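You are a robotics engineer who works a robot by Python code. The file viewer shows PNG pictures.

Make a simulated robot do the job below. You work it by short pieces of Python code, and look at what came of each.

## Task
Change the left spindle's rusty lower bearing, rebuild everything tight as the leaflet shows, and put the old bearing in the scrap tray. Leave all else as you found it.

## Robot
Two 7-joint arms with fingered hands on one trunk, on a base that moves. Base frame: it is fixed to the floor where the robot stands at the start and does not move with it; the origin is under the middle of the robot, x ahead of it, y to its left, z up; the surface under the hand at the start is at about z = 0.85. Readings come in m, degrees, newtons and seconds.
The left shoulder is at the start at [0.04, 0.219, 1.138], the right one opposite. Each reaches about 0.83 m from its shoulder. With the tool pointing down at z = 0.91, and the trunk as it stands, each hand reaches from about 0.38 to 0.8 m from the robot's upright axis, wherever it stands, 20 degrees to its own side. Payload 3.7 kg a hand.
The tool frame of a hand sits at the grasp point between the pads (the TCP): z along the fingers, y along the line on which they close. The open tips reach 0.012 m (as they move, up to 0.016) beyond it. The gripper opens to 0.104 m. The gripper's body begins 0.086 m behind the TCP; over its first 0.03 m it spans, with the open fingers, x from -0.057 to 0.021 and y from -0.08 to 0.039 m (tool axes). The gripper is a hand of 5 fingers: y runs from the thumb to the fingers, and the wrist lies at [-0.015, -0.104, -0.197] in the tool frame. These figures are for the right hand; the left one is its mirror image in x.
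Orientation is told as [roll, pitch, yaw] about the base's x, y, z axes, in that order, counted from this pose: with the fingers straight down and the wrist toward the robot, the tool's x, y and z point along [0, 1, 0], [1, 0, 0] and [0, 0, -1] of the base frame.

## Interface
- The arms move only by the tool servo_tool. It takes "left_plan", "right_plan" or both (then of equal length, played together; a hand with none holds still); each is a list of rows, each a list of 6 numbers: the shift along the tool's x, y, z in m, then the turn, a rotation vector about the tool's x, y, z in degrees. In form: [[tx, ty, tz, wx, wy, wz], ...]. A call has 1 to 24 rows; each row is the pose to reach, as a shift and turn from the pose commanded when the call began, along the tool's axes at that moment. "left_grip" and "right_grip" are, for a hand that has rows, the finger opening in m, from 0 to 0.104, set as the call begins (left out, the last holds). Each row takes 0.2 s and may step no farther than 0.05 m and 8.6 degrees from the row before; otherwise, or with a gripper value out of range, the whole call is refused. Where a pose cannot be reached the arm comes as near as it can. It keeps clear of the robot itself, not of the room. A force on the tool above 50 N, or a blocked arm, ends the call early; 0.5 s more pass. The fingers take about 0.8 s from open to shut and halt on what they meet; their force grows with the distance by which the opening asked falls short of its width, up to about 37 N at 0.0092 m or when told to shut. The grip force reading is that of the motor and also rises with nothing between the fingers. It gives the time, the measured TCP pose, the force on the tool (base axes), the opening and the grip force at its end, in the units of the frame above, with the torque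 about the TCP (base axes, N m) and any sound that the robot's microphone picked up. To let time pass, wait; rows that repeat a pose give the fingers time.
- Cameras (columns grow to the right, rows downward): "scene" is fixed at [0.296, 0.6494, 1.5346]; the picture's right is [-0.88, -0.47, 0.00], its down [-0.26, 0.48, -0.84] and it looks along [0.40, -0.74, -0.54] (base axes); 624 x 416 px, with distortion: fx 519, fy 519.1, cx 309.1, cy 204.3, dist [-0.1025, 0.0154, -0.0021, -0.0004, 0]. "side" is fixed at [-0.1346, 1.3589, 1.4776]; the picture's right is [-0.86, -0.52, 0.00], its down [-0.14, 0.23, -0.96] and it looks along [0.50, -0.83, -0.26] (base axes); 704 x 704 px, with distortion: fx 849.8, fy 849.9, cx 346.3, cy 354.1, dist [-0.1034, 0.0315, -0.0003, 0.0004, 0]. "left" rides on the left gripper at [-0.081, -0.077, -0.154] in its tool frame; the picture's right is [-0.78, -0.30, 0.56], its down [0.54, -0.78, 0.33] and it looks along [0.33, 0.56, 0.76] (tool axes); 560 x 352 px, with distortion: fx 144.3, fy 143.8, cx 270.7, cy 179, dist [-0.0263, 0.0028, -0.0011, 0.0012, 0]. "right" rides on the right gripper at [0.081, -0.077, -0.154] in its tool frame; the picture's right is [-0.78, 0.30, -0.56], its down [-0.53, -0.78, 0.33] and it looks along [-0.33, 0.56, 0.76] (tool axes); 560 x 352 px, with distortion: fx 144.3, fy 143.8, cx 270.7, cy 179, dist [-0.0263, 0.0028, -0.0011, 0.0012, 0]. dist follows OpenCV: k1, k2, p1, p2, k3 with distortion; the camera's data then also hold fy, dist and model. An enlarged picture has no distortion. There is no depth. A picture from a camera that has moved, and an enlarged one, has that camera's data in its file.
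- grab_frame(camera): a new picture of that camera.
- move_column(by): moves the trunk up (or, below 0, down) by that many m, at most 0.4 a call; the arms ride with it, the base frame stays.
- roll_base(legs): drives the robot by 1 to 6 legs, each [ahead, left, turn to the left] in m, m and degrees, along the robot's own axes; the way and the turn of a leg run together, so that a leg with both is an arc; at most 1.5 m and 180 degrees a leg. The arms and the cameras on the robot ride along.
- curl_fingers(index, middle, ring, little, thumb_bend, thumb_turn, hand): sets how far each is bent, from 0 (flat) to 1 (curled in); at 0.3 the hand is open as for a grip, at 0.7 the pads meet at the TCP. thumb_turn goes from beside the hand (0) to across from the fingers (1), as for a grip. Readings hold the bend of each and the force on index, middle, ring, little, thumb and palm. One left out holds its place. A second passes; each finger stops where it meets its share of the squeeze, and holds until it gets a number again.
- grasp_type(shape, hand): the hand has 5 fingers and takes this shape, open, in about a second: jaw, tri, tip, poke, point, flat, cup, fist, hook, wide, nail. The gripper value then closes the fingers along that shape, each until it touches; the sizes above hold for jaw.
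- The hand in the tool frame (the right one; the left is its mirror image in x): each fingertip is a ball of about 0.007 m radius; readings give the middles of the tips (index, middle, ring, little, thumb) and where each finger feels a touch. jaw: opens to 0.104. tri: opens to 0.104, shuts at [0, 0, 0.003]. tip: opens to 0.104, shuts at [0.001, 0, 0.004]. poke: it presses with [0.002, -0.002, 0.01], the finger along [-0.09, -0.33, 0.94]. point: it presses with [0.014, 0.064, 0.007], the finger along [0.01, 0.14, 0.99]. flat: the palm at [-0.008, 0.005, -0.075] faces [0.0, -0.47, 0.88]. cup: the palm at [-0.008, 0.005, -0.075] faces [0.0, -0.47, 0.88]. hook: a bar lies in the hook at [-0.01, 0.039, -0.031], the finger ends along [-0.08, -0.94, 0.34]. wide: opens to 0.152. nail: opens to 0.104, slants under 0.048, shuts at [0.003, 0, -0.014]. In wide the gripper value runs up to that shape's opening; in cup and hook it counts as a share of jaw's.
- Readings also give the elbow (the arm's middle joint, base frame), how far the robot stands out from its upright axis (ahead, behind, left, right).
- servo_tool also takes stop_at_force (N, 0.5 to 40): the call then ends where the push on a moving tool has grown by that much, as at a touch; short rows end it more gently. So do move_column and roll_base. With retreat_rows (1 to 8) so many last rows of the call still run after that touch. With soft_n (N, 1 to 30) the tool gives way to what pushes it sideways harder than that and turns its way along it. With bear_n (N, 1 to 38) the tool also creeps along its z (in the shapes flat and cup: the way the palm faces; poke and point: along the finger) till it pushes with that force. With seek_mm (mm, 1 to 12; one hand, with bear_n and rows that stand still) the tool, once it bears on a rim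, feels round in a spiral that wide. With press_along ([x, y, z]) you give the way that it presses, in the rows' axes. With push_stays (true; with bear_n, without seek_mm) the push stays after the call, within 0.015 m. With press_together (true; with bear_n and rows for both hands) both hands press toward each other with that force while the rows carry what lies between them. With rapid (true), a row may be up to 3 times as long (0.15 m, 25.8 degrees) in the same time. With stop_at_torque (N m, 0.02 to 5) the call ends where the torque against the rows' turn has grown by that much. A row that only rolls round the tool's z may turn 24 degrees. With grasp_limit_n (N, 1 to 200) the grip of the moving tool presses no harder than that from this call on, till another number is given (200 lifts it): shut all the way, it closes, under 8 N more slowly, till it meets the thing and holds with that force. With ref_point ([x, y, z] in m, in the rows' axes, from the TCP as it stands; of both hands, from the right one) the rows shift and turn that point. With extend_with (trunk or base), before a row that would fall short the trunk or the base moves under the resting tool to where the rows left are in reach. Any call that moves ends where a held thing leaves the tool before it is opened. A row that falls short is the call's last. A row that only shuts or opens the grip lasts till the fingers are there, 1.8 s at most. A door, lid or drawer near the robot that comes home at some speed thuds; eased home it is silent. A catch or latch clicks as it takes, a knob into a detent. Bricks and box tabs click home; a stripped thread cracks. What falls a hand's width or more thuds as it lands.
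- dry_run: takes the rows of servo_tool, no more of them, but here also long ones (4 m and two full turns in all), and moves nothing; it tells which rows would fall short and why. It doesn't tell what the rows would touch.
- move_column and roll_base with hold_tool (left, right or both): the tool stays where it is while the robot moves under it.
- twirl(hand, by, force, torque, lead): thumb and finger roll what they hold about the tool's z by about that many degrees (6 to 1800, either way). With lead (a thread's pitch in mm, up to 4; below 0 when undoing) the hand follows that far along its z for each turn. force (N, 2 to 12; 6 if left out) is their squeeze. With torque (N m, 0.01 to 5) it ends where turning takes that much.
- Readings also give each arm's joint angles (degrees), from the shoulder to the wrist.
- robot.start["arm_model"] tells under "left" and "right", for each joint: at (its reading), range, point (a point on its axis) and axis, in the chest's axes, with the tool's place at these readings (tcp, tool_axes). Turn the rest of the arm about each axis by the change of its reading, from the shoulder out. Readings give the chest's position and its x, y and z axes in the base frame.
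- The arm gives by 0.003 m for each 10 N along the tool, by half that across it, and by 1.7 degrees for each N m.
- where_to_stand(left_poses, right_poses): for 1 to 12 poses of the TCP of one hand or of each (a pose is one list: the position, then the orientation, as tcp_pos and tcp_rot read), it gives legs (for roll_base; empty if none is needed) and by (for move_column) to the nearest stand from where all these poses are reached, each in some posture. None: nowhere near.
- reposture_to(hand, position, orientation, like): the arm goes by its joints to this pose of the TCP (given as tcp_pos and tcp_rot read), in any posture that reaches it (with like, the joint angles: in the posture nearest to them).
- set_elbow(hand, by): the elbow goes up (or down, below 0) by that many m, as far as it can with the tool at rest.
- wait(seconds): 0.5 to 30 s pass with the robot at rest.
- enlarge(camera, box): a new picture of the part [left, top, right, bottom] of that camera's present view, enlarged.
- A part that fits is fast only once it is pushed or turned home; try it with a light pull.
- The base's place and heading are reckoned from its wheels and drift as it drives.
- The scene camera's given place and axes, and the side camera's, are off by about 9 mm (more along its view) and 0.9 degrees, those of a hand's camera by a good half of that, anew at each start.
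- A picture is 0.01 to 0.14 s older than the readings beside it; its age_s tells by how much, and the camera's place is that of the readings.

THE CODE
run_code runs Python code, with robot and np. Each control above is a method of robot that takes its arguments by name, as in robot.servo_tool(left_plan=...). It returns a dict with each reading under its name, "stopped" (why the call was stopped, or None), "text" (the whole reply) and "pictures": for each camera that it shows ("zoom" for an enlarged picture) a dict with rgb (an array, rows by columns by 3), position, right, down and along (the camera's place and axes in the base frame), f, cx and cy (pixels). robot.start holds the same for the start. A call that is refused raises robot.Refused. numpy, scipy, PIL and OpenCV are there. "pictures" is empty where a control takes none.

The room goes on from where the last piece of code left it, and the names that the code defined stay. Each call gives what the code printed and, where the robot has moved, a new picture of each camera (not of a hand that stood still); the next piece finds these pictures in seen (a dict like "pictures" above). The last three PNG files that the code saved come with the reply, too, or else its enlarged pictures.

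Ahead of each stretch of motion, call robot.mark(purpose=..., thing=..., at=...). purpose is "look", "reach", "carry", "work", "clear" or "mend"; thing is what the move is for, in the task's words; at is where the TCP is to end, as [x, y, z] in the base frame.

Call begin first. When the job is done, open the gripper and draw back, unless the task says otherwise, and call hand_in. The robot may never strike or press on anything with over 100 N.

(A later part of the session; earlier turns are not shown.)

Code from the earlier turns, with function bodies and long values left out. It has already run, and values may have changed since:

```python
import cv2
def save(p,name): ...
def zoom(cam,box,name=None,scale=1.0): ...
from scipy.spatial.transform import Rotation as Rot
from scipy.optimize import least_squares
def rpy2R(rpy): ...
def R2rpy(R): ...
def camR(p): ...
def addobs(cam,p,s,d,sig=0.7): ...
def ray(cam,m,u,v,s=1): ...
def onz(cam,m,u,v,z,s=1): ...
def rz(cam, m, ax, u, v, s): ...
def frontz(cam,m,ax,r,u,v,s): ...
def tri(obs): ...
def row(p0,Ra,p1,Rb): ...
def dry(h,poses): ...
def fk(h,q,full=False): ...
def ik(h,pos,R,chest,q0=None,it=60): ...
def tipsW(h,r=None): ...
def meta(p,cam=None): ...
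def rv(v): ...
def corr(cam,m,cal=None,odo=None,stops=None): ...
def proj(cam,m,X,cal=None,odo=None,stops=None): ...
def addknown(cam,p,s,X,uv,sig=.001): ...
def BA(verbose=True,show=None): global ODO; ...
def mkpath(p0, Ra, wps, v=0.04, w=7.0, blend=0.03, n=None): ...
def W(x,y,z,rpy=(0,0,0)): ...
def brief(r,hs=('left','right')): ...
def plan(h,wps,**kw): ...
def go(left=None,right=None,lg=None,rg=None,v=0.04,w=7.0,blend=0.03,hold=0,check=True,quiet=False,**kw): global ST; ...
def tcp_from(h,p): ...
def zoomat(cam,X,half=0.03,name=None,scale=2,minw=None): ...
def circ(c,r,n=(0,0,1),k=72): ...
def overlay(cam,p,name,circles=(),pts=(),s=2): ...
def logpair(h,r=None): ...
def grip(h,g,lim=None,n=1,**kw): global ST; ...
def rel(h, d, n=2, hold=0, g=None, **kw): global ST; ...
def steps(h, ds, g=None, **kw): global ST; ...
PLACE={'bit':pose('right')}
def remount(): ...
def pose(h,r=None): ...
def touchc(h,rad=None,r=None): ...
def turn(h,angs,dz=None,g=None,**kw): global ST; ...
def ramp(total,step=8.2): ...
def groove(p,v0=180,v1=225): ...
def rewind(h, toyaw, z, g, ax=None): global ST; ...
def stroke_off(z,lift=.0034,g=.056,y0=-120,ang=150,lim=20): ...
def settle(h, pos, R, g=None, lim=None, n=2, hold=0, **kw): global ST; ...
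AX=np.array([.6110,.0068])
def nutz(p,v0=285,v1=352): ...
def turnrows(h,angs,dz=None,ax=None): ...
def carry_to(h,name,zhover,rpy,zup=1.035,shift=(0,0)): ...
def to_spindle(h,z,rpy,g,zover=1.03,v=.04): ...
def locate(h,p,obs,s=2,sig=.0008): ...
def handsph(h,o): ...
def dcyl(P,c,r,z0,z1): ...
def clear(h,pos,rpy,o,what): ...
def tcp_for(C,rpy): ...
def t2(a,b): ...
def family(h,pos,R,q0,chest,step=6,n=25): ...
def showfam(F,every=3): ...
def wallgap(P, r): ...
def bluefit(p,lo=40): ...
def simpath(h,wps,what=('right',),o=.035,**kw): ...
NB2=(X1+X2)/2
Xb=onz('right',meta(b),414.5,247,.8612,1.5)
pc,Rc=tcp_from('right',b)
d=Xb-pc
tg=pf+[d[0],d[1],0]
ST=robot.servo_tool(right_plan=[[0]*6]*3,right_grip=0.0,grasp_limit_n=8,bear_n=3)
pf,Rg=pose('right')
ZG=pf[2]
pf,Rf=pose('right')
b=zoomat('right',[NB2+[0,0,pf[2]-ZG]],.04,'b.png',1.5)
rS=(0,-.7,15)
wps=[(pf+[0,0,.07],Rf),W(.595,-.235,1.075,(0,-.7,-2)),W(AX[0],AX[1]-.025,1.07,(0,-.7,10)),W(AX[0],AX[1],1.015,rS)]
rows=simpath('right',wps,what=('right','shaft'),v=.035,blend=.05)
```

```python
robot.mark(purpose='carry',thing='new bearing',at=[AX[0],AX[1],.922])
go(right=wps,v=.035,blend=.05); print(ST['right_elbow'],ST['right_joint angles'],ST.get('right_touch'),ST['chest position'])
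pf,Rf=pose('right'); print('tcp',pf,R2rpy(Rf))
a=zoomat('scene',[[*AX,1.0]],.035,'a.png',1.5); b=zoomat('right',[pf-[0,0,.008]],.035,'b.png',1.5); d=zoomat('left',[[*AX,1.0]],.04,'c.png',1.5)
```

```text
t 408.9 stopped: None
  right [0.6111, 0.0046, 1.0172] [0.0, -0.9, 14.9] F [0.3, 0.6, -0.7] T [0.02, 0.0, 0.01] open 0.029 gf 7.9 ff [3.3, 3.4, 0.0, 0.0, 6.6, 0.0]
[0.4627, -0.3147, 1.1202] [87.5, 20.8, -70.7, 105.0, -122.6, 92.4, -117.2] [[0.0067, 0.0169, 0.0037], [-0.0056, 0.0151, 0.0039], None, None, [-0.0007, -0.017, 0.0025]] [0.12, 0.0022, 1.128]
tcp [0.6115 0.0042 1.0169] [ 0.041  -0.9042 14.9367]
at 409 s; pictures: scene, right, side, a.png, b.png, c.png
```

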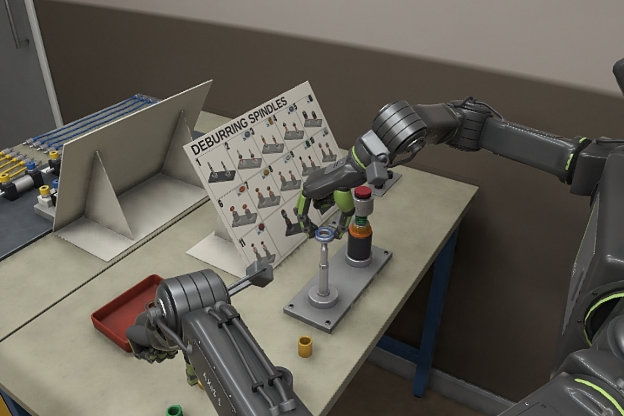

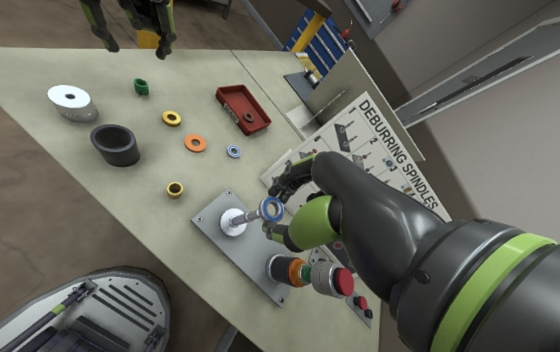

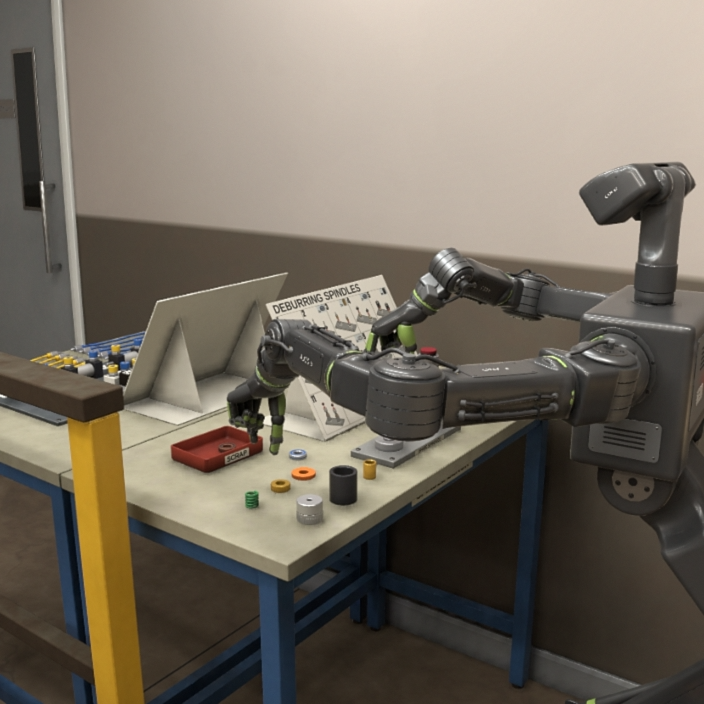

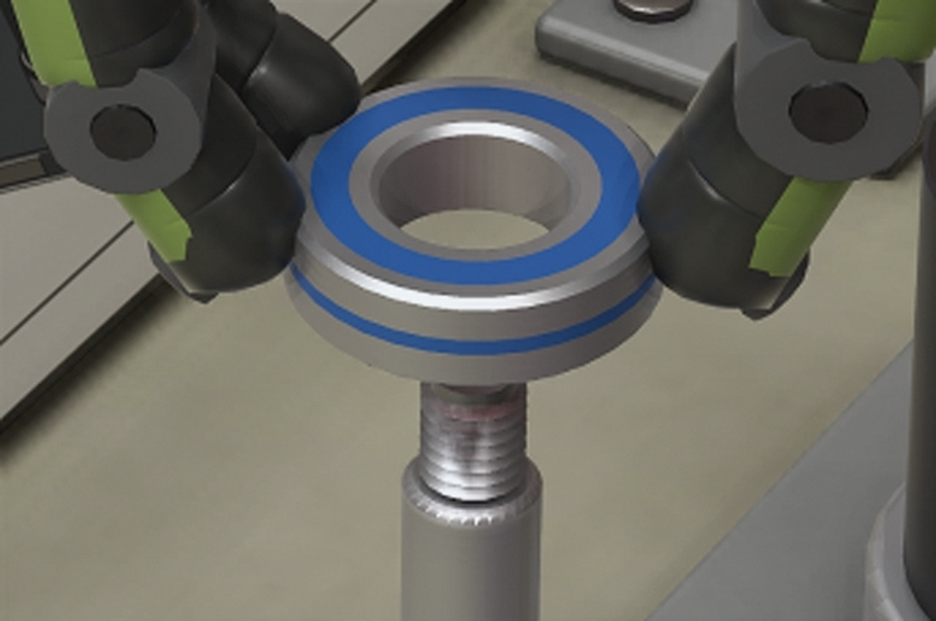

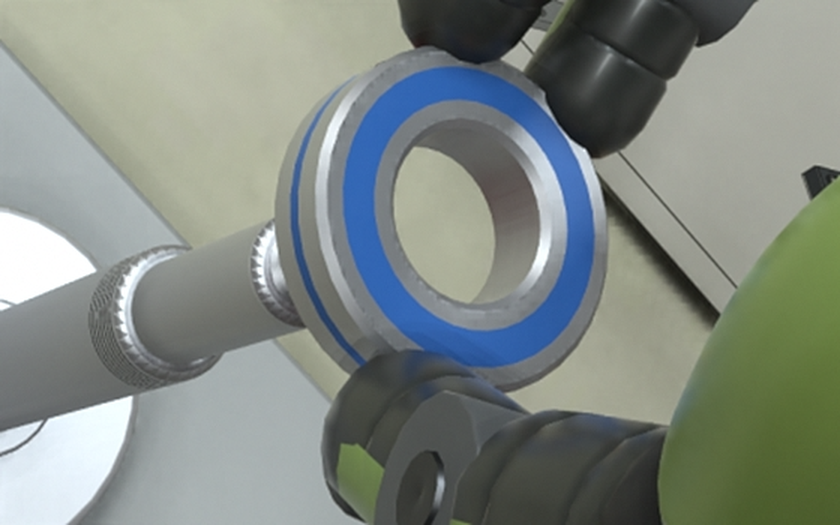

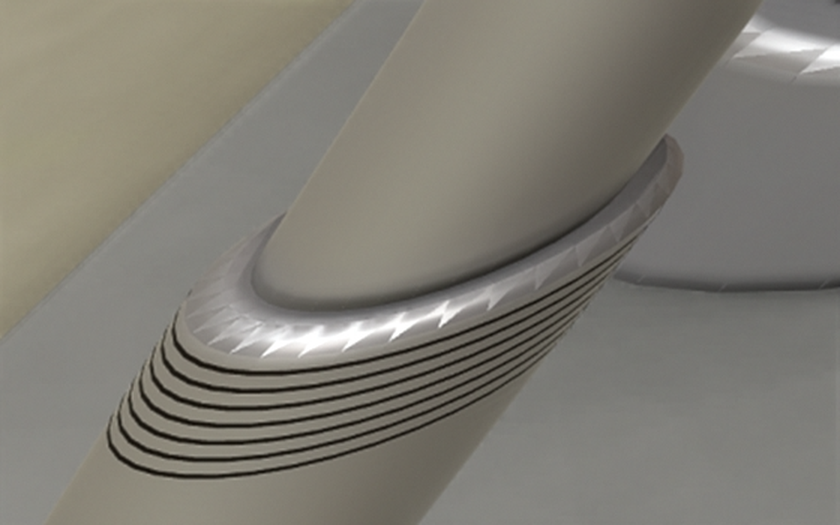

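```python
def maskpts(p,fn,minarea=300):
    im=np.asarray(p['rgb']).astype(int); M=fn(im).astype(np.uint8)
    M=cv2.morphologyEx(M,cv2.MORPH_OPEN,np.ones((5,5),np.uint8))
    n,L,S,_=cv2.connectedComponentsWithStats(M); k=1+np.argmax(S[1:,4]); M=(L==k).astype(np.uint8)
    cs,_=cv2.findContours(M,cv2.RETR_LIST,cv2.CHAIN_APPROX_NONE); return np.concatenate([c[:,0] for c in cs if len(c)>30]).astype(float)
blue=lambda im:((im[...,2]-im[...,0])>45)&(im[...,2]>100)
def rays(cam,p,uv):
    m=meta(p); pos,R=corr(cam,m); d=np.c_[(uv[:,0]-m['cx'])/m['f'],(uv[:,1]-m['cy'])/m['f'],np.ones(len(uv))]@R.T; return pos,d
def fitring(obs,c0,radii,tilt=True,fixr=False,fixz=False):
    RS=[rays(*o) for o in obs]
    def res(x):
        c=x[:3]; n=np.array([x[3],x[4],1]); n/=np.linalg.norm(n); out=[]
        for pos,d in RS:
            P=pos+d*(((c-pos)@n)/(d@n))[:,None]; r=np.linalg.norm(P-c,axis=1); e=r[:,None]-x[5:][None]; out.append(e[np.arange(len(e)),np.abs(e).argmin(1)]*1000)
        out.append(x[3:5]*(1 if tilt else 1e4)); out.append((x[5:]-radii)*(1e6 if fixr else 100)); out.append([(x[2]-c0[2])*(1e6 if fixz else 10)])
        return np.concatenate(out)
    s=least_squares(res,np.r_[c0,0,0,radii],loss='soft_l1',f_scale=.1,x_scale=[.001]*3+[.02]*2+[.001]*len(radii))
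    print('   ring centre',np.round(s.x[:3],4),'normal tilt x,y deg',np.round(np.degrees(s.x[3:5]),1),'radii',np.round(s.x[5:]*1000,2),'med res',round(np.median(np.abs(s.fun)),3)); return s.x
ua=maskpts(a,blue); ub=maskpts(b,blue)
x=fitring([('scene',a,ua),('right',b,ub)],pf-[0,0,.001],[.0119,.0153])
RB=x[5:]
xa=fitring([('scene',a,ua)],x[:3],RB,fixz=True); xb=fitring([('right',b,ub)],x[:3],RB,fixz=True)
sh=[([*AX,.983],.0065),([*AX,.95],.0085),([*AX,.995],.005)]
overlay('scene',a,'a.png',circles=sh,s=1.5); overlay('right',b,'b.png',circles=sh,s=1.5)
```

```text
ring centre [0.6133 0.0049 1.0141] normal tilt x,y deg [-2.   0.8] radii [11.61 15.05] med res 0.281
   ring centre [0.6124 0.0048 1.0141] normal tilt x,y deg [-0.3  1.3] radii [11.59 14.95] med res 0.044
   ring centre [0.6137 0.0049 1.0141] normal tilt x,y deg [-0.1  1.2] radii [11.6  15.13] med res 0.039
at 409 s; pictures: a.png, b.png
```

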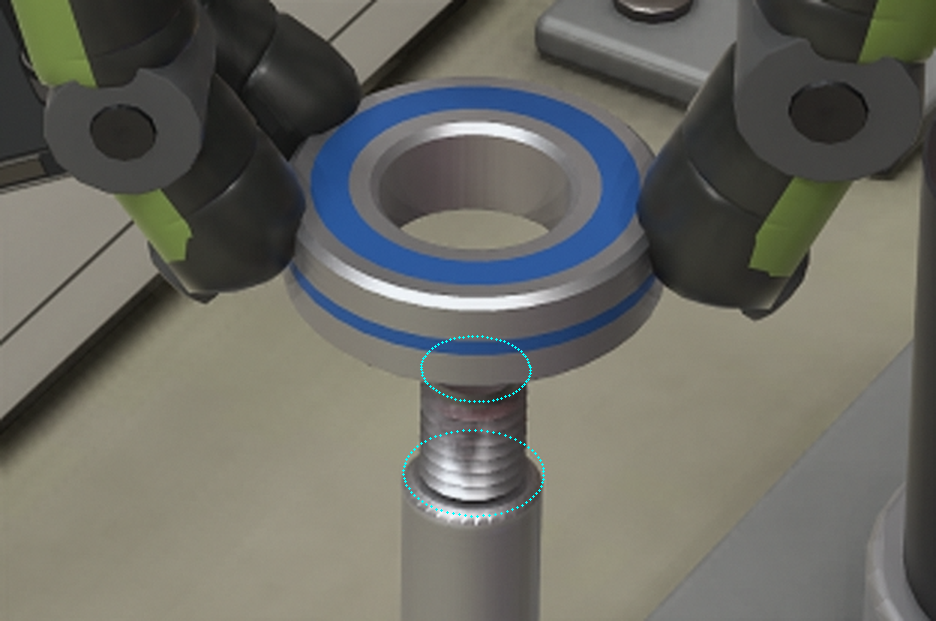

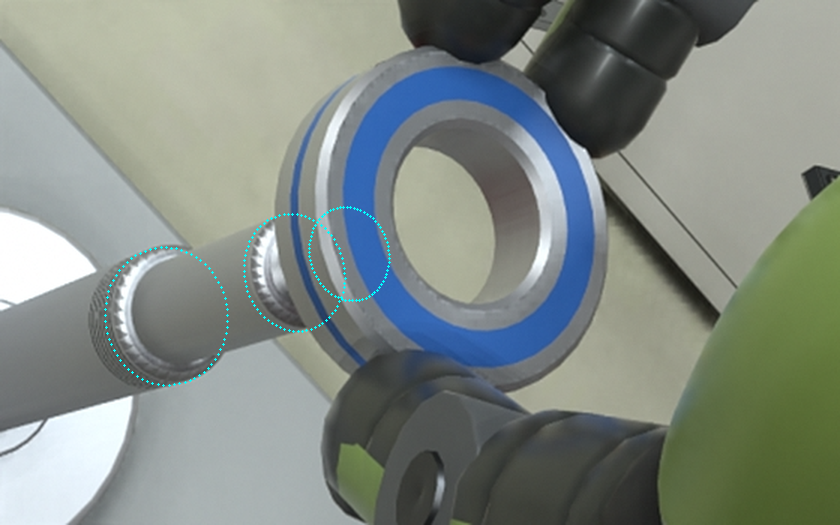

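```python
steps('right',[[-.0007,.001,-.006],[-.0007,.001,-.014],[-.0007,.001,-.024],[-.0007,.001,-.034],[-.0007,.001,-.044],[-.0007,.001,-.050]],stop_at_force=2.5)
pf,Rf=pose('right'); print('tcp',pf,R2rpy(Rf))
a=zoomat('scene',[pf],.03,None); b=zoomat('right',[pf-[0,0,.004]],.03,None)
xa=fitring([('scene',a,maskpts(a,blue))],[*AX,pf[2]],RB,fixz=True); xb=fitring([('right',b,maskpts(b,blue))],[*AX,pf[2]],RB,fixz=True)
overlay('scene',a,'a.png',circles=sh,s=1.5); overlay('right',b,'b.png',circles=sh,s=1.5)
```

```text
t 411.3 stopped: None
  right [0.6107, 0.0073, 0.9662] [0.0, -0.9, 14.9] F [-0.5, -0.8, -0.1] T [-0.01, -0.01, -0.01] open 0.029 gf 8.1 ff [3.3, 3.5, 0.1, 0.1, 6.5, 0.0]
tcp [0.6109 0.0066 0.9661] [ 0.0105 -0.8748 14.9345]
   ring centre [0.6091 0.0109 0.9661] normal tilt x,y deg [-0.2  1.1] radii [11.51 14.86] med res 0.042
   ring centre [0.6113 0.0081 0.9661] normal tilt x,y deg [-0.2  1. ] radii [11.4  14.82] med res 0.042
at 411 s; pictures: scene, right, side, a.png, b.png
```

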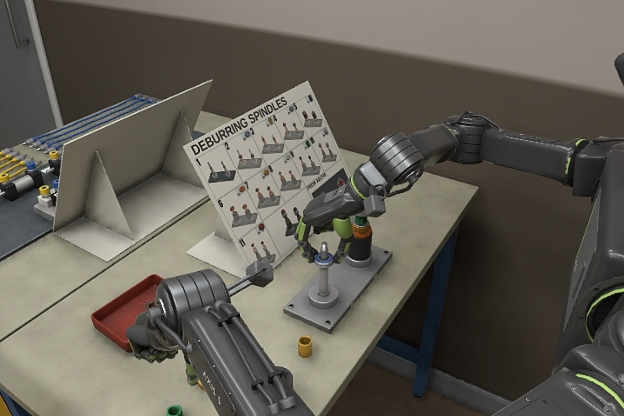

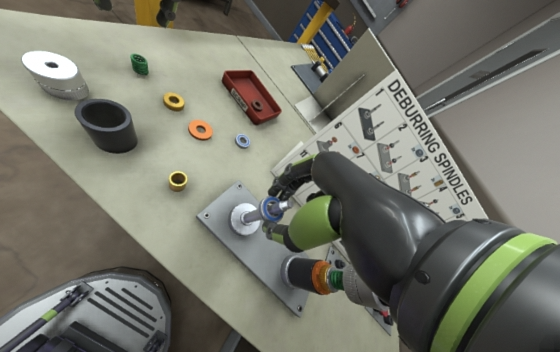

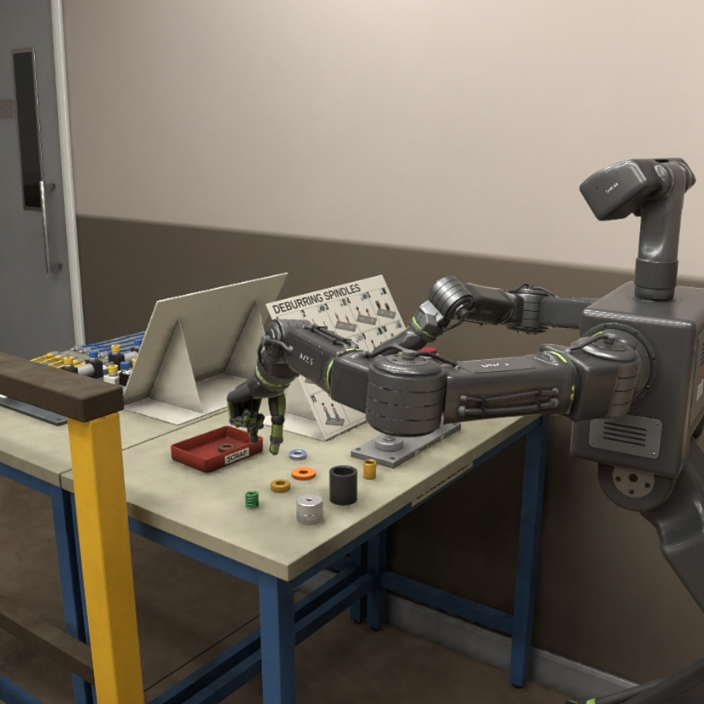

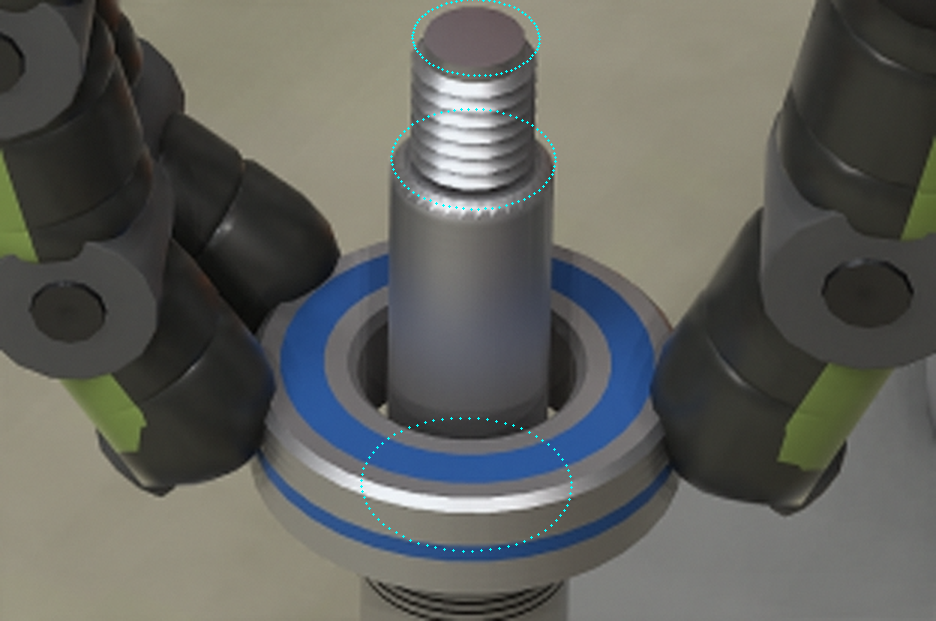

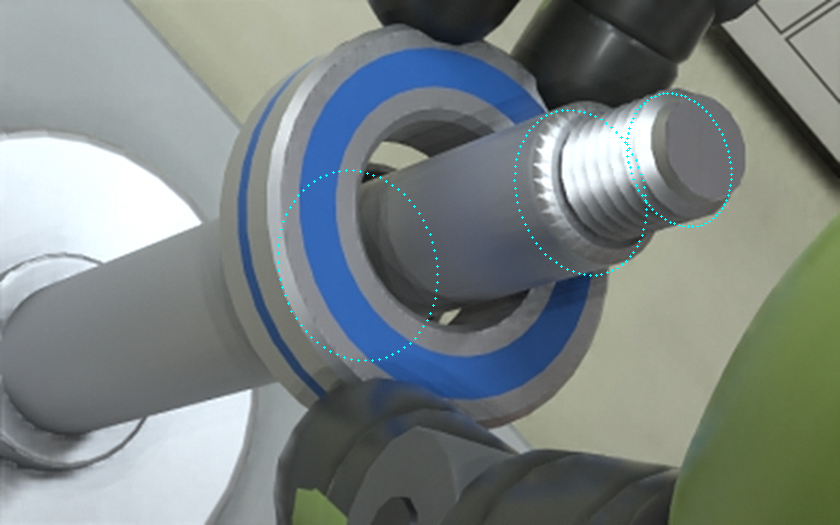

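```python
Rn=rv(np.array([np.radians(.9),0,0]))@Rf
rows=[row(pf,Rf,pf+[.0006,-.0011,dz],Rn) for dz in(-.003,-.006,-.009,-.013,-.018,-.025,-.033,-.039,-.042)]
ST=robot.servo_tool(right_plan=rows,stop_at_force=3); brief(ST,['right']); print(ST.get('right_touch'))
pf,Rf=pose('right'); print('tcp',pf,R2rpy(Rf))
a=zoomat('scene',[pf,[*AX,.89],[*AX,.99]],.03,'a.png',1.5); b=zoomat('right',[pf-[0,0,.004],[*AX,.89],[*AX,.98]],.03,'b.png',1.5)
```

```text
t 413.7 stopped: None
  right [0.6112, 0.0057, 0.9246] [0.6, -1.0, 14.9] F [-0.5, -0.5, -0.1] T [-0.02, 0.01, 0.0] open 0.0279 gf 7.5 ff [3.4, 2.7, 0.0, 0.0, 7.1, 0.0]
[[0.0056, 0.0165, 0.0028], [-0.0068, 0.0145, 0.0045], None, None, [0.001, -0.018, 0.0031]]
tcp [0.6114 0.0057 0.924 ] [ 0.5979 -1.1281 14.8984]
at 414 s; pictures: scene, right, side, a.png, b.png
```

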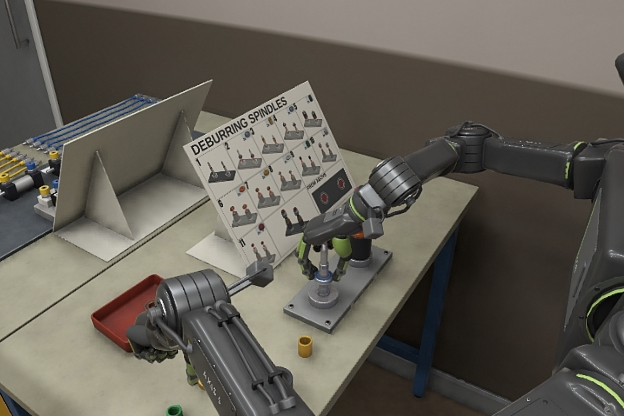

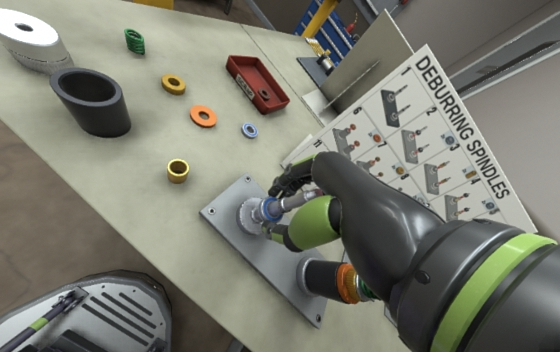

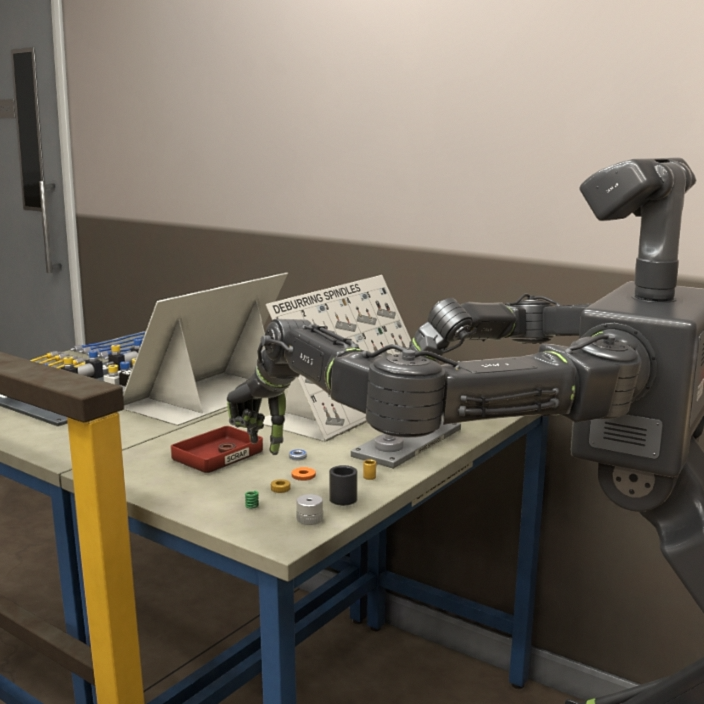

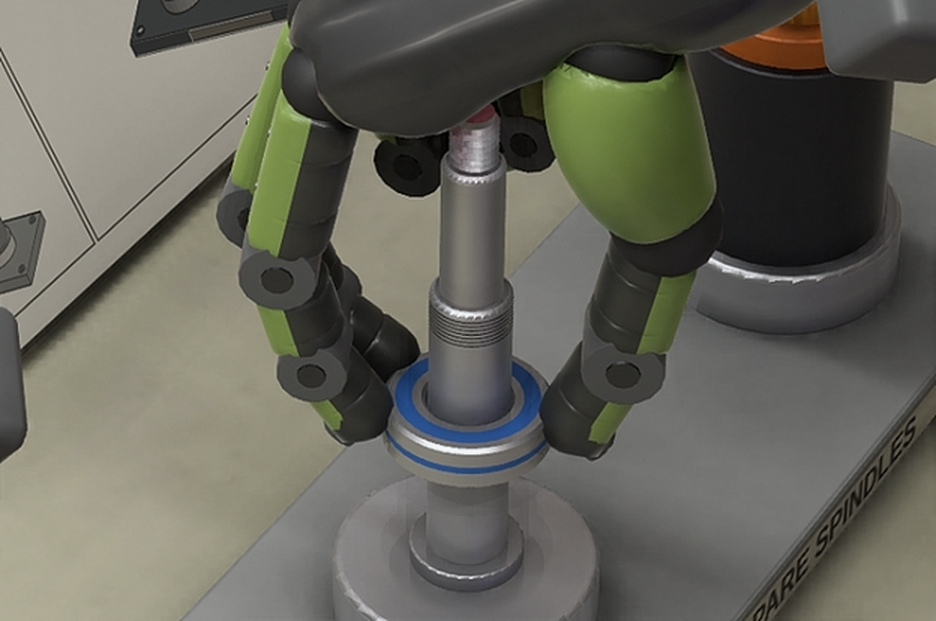

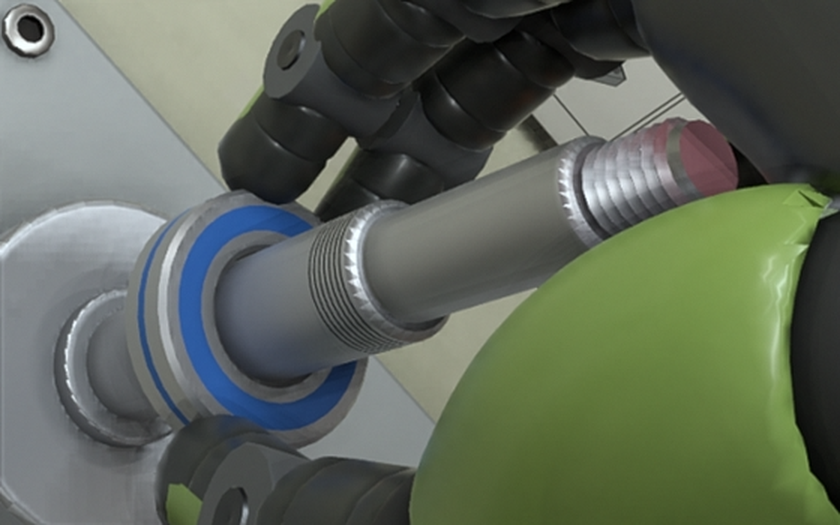

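```python
robot.mark(purpose='clear',thing='new bearing',at=[AX[0],AX[1],.924])
grip('right',.046,n=2); print(ST['text'][-300:])
a=zoomat('scene',[[*AX,.875],[*AX,.92]],.03,None); b=zoomat('right',[[*AX,.89]],.035,'b.png',1.5)
overlay('scene',a,'a.png',circles=[([*AX,.8943],RB[1]),([*AX,.8943],RB[0])],s=1.5)
xa=fitring([('scene',a,maskpts(a,blue))],[*AX,.8943],RB,fixz=True)
```

```text
t 415.4 stopped: None
  right [0.6113, 0.006, 0.9249] [0.6, -1.0, 14.9] F [-0.02, -0.21, 0.0] T [-0.01, 0.02, -0.05] open 0.0453 gf 0.1 ff [0.0, 0.1, 0.0, 0.1, 0.1, 0.1]
   tips [0.0087, 0.0301, 0.0043] [-0.009, 0.0314, 0.004] [-0.0001, -0.0307, 0.0037]
 the tool's z of: [310.0, -40.0]
trunk travel left (down, up): [-0.371, 0.1]
robot x, y, heading: [0.1192, 0.0022, 0.4]
stands out: [0.611, 0.361, 0.559, 0.386]
chest position: [0.1215, 0.0024, 1.1335]
chest axes: [[1.0, 0.002, -0.0023], [-0.002, 1.0, -0.0014], [0.0023, 0.0014, 1.0]]
stops so far: 1
   ring centre [0.6107 0.0068 0.8943] normal tilt x,y deg [ 0.1 -0.1] radii [11.63 14.89] med res 0.06
at 415 s; pictures: scene, right, side, b.png, a.png
```

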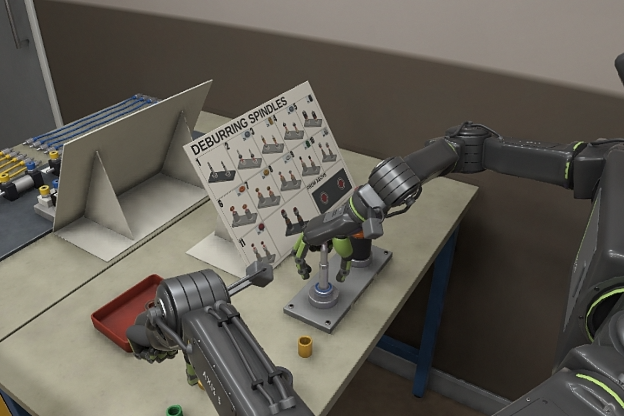

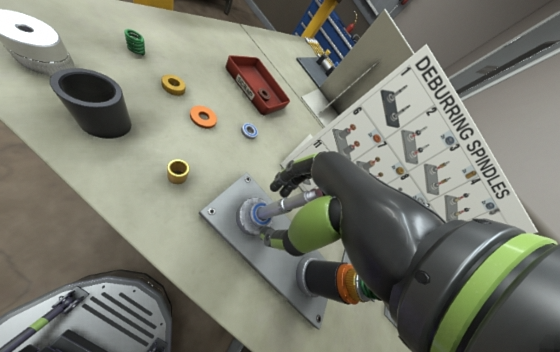

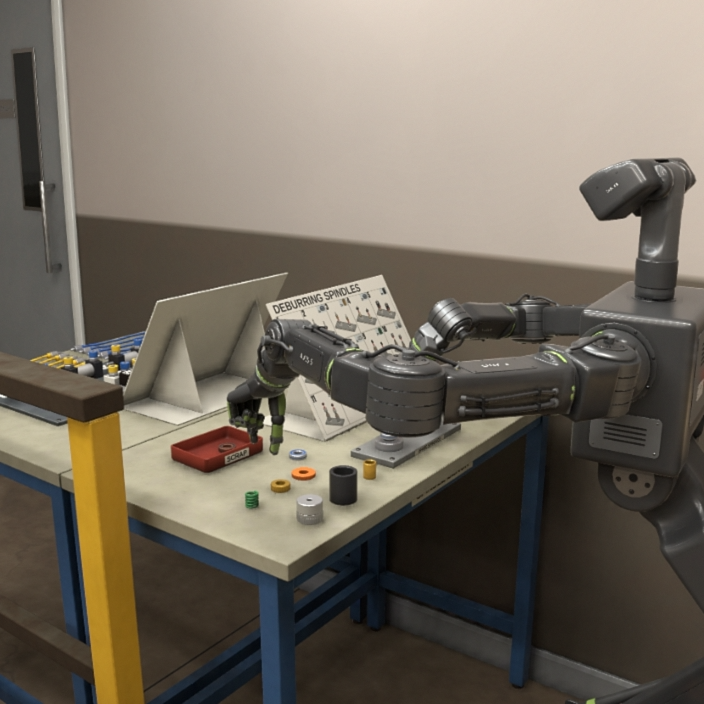

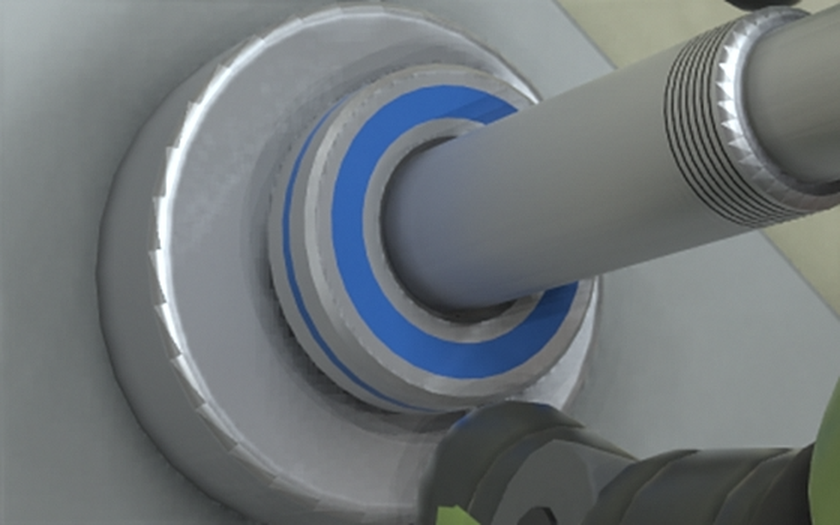

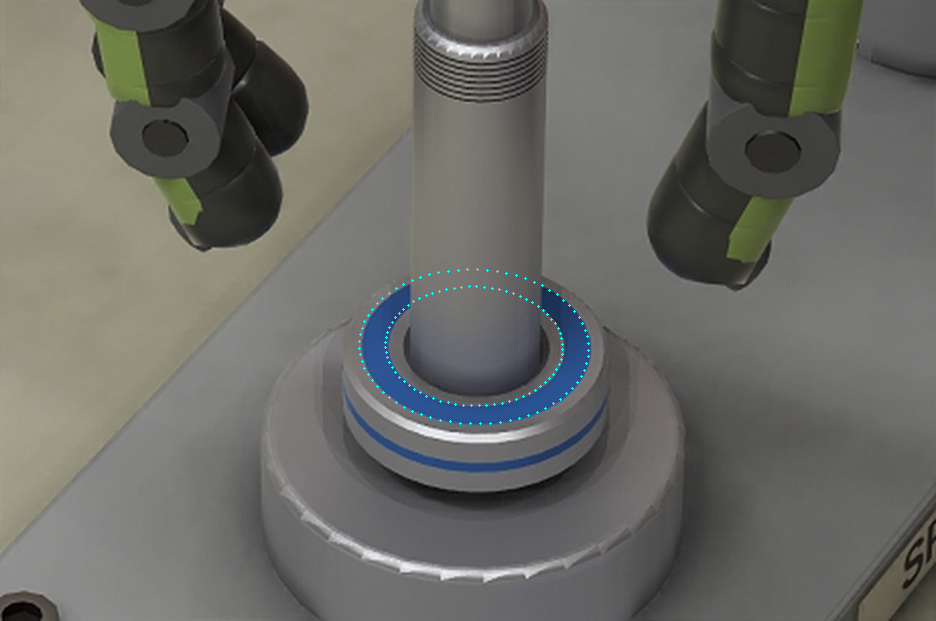

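```python
def simboth(left,right,lo=.04,ro=.045,**kw):
    d={'left':left,'right':right}; n=max(len(plan(h,x,**kw)) for h,x in d.items()); P={}
    for h,x in d.items():
        p0,R0_=pose(h); S=handsph(h,lo if h=='left' else ro); q=np.array(ST[h+'_joint angles']); L=[]
        for rw in plan(h,x,n=n,**kw):
            p_=p0+R0_@np.array(rw[:3]); Rr=R0_@Rot.from_rotvec(rw[3:],degrees=True).as_matrix(); q,err,mg,el=ik(h,p_,Rr,np.array(ST['chest position']),q,it=8)
            L.append((p_,p_+S[:,:3]@Rr.T,S[:,3],el,mg,Rr))
        P[h]=L
    for l,r in zip(P['left'],P['right']):
        g=(np.linalg.norm(l[1][:,None]-r[1][None],axis=2)-l[2][:,None]-r[2][None]).min()
        print(np.round(l[0],3),np.round(r[0],3),'gap',round(g,3),'R elbow',np.round(r[3],3),'m',round(l[4]),round(r[4]),clear('right',r[0],R2rpy(r[5]),ro,['right','shaft']))
WATCH=W(.62,-.255,1.07,(0,0,18))
pr,Rr=pose('right'); sp=PLACE['spacer'][0]
rw=[(pr+[0,0,.145],Rr),WATCH]
lw=[W(sp[0]+.01,sp[1]+.03,.96,(0,0,-12)),W(sp[0],sp[1],.915,(0,0,-10)),W(sp[0],sp[1],.8825,(0,0,-10))]
simboth(lw,rw,v=.04,blend=.03)
```

```text
[0.673 0.303 0.96 ] [0.611 0.006 0.943] gap 0.135 R elbow [ 0.454 -0.32   1.078] m 49 29 {'right': (53, 18), 'shaft': (-3, 10)}
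[0.661 0.281 0.96 ] [0.611 0.006 0.981] gap 0.109 R elbow [ 0.458 -0.317  1.098] m 44 26 {'right': (67, 18), 'shaft': (6, 10)}
[0.649 0.259 0.96 ] [0.611 0.006 1.018] gap 0.093 R elbow [ 0.461 -0.312  1.119] m 39 23 {'right': (76, 15), 'shaft': (22, 4)}
[0.637 0.237 0.96 ] [0.612 0.003 1.055] gap 0.092 R elbow [ 0.463 -0.309  1.14 ] m 35 20 {'right': (94, 15), 'shaft': (54, 0)}
[0.625 0.215 0.96 ] [ 0.613 -0.03   1.069] gap 0.106 R elbow [ 0.453 -0.335  1.144] m 31 20 {'right': (73, 4), 'shaft': (71, 0)}
[0.614 0.193 0.96 ] [ 0.614 -0.067  1.069] gap 0.117 R elbow [ 0.439 -0.366  1.139] m 28 21 {'right': (43, 4), 'shaft': (89, 0)}
[0.602 0.171 0.959] [ 0.615 -0.105  1.07 ] gap 0.128 R elbow [ 0.421 -0.395  1.135] m 25 23 {'right': (28, 4), 'shaft': (116, 0)}
[0.592 0.151 0.949] [ 0.616 -0.142  1.07 ] gap 0.148 R elbow [ 0.402 -0.421  1.131] m 23 24 {'right': (28, 4), 'shaft': (147, 0)}
[0.587 0.136 0.93 ] [ 0.618 -0.18   1.07 ] gap 0.177 R elbow [ 0.381 -0.443  1.128] m 22 26 {'right': (41, 4), 'shaft': (180, 0)}
[0.584 0.127 0.907] [ 0.619 -0.217  1.07 ] gap 0.213 R elbow [ 0.359 -0.462  1.126] m 22 24 {'right': (65, 0), 'shaft': (215, 0)}
[0.584 0.126 0.891] [ 0.62  -0.242  1.07 ] gap 0.243 R elbow [ 0.345 -0.473  1.125] m 23 20 {'right': (86, 0), 'shaft': (239, 0)}
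[0.584 0.126 0.882] [ 0.62  -0.255  1.07 ] gap 0.258 R elbow [ 0.339 -0.478  1.125] m 23 18 {'right': (96, 0), 'shaft': (251, 0)}
at 415 s; pictures: none, as the robot has not moved
```

```python
robot.mark(purpose='reach',thing='spacer',at=[float(sp[0]),float(sp[1]),.8825])
ST=robot.grasp_type(shape='tri',hand='left')
WATCH=W(.62,-.255,1.075,(0,0,18)); rw=[(pr+[0,0,.155],Rr),WATCH]
go(left=lw,right=rw,lg=.04,v=.038,blend=.03); print(ST['right_elbow'],ST['stands out'])
pf,Rf=pose('left'); print('tcp',pf,R2rpy(Rf))
a=zoomat('scene',[[sp[0],sp[1],.875]],.04,'a.png',1.5); b=zoomat('left',[[sp[0],sp[1],.878]],.035,None)
overlay('left',b,'b.png',circles=[([pf[0],pf[1],.881],.0118)],s=1.5)
```

```text
t 420.0 stopped: None
  left [0.5856, 0.1249, 0.8828] [0.0, 0.1, -10.2] F [-0.3, 0.6, -0.3] T [-0.01, -0.01, 0.01] open 0.0404 gf 0.0 ff [0.0, 0.0, 0.0, 0.0, 0.0, 0.0]
  right [0.6193, -0.2562, 1.0724] [0.2, -0.3, 18.1] F [0.2, -0.5, -0.7] T [0.0, -0.02, -0.01] open 0.0453 gf 0.1 ff [0.0, 0.0, 0.0, 0.1, 0.1, 0.0]
[0.3416, -0.4811, 1.1261] [0.568, 0.363, 0.498, 0.558]
tcp [0.5854 0.1242 0.8839] [ -0.0138   0.0261 -10.0651]
at 420 s; pictures: scene, right, left, side, a.png, b.png
```

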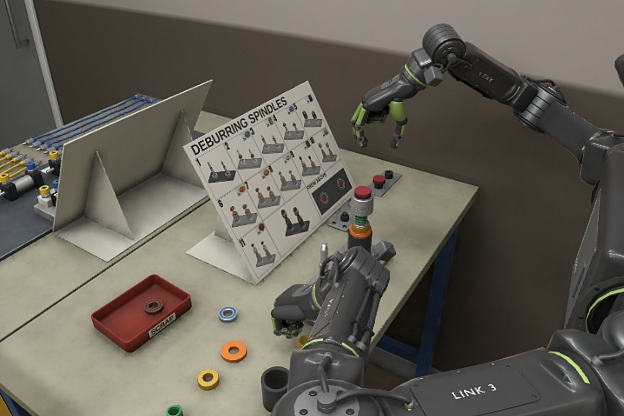

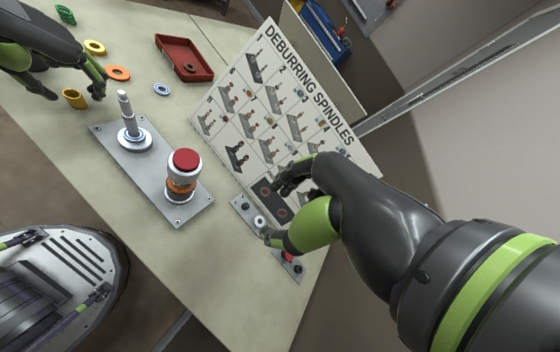

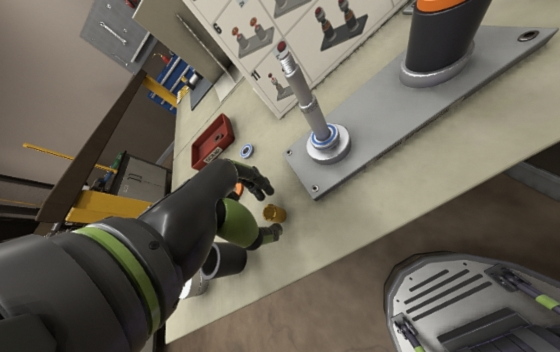

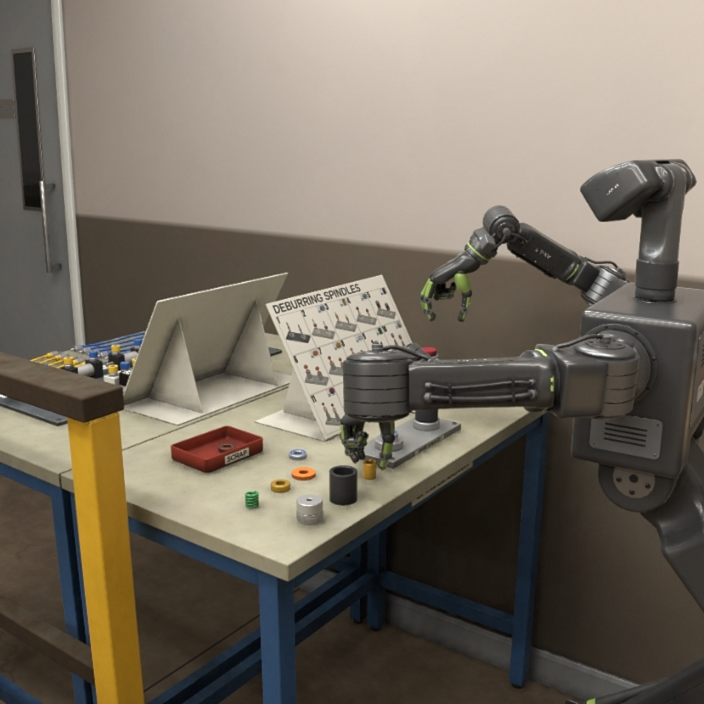

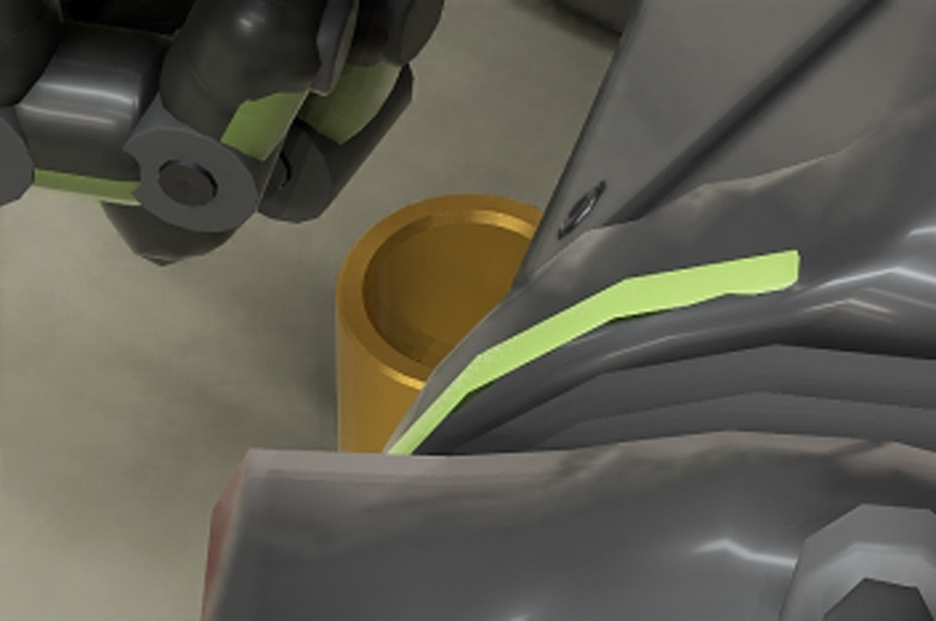

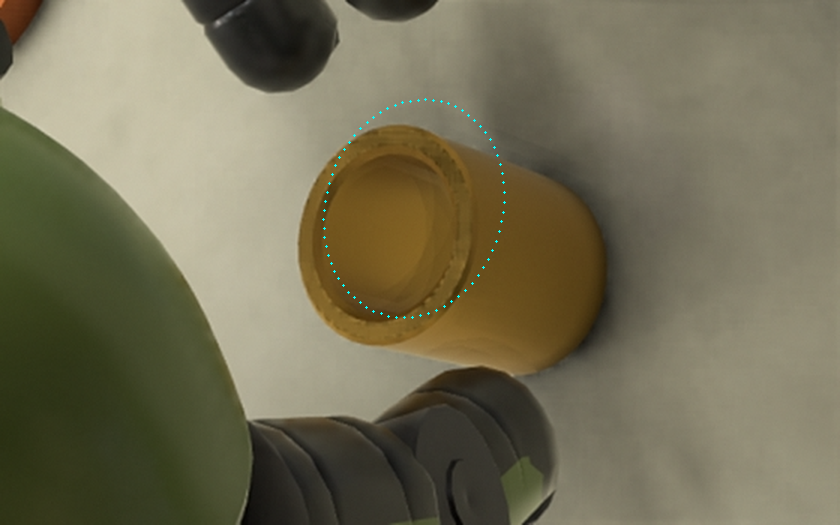

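```python
def centre_on(h,p,u,v,ztop,zt,s=1.5,R=None,off=(0,0)):
    X=onz(h,meta(p),u,v,ztop,s); pc,Rc=tcp_from(h,p); pf,Rf=pose(h); d=X-pc; print('   part',np.round(X,4),'rel',np.round(d*1000,1))
    return np.array([pf[0]+d[0]+off[0],pf[1]+d[1]+off[1],zt]),(Rf if R is None else R)
tg,Rg=centre_on('left',b,385,235,.881,.8815)
settle('left',tg,Rg,g=.032,hold=1)
grip('left',0.0,8,n=2); touchc('left')
pf,Rf=pose('left'); print('tcp',pf,R2rpy(Rf)); ZG=pf[2]
b=zoomat('left',[[pf[0],pf[1],.878]],.035,None); overlay('left',b,'b.png',circles=[([pf[0],pf[1],.881],.0118)],s=1.5)
ub_=zoomat('scene',[[*PLACE['upper'][0][:2],.861]] if 'upper' in PLACE else [[.7499,.1192,.861]],.03,None)
UBc=fitring([('scene',ub_,maskpts(ub_,blue))],[.7499,.1192,.8612],RB,fixz=True)[:3]; print(PLACE.keys())
a=zoomat('scene',[[.69,.186,.859],[.69,.257,.862]],.03,'a.png',1.5)
```

```text
part [0.5847 0.1286 0.881 ] rel [-0.6  4.7 -3.7]
   corr [-0.6  4.7 -2.4] [0. 0. 0.]
t 420.9 stopped: None
  left [0.5848, 0.1286, 0.8805] [0.0, 0.1, -10.2] F [-0.1, -0.6, 0.8] T [-0.01, 0.0, 0.03] open 0.0329 gf 0.1 ff [0.1, 0.0, 0.1, 0.0, 0.0, 0.0]
t 422.2 stopped: None
  left [0.5847, 0.1287, 0.8808] [0.0, 0.1, -10.2] F [0.01, -0.26, 0.4] T [0.03, 0.0, 0.0] open 0.0167 gf 5.1 ff [3.5, 1.2, 0.0, 0.1, 4.9, 0.0]
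   tips [-0.0088, 0.0128, 0.004] [0.0094, 0.0125, 0.0036] [0.0005, -0.0188, 0.0033]
   touch centre [-0.7 -1.7 11.8] z [3.5 3.3 2.7]
tcp [0.5852 0.1289 0.8811] [ -0.0142   0.0127 -10.1571]
   ring centre [0.7482 0.1201 0.8612] normal tilt x,y deg [0.1 0.1] radii [11.48 14.95] med res 0.034
dict_keys(['bit', 'chuck', 'spring', 'washer', 'nut', 'orange', 'housing', 'upper', 'spacer'])
at 422 s; pictures: scene, left, side, b.png, a.png
```

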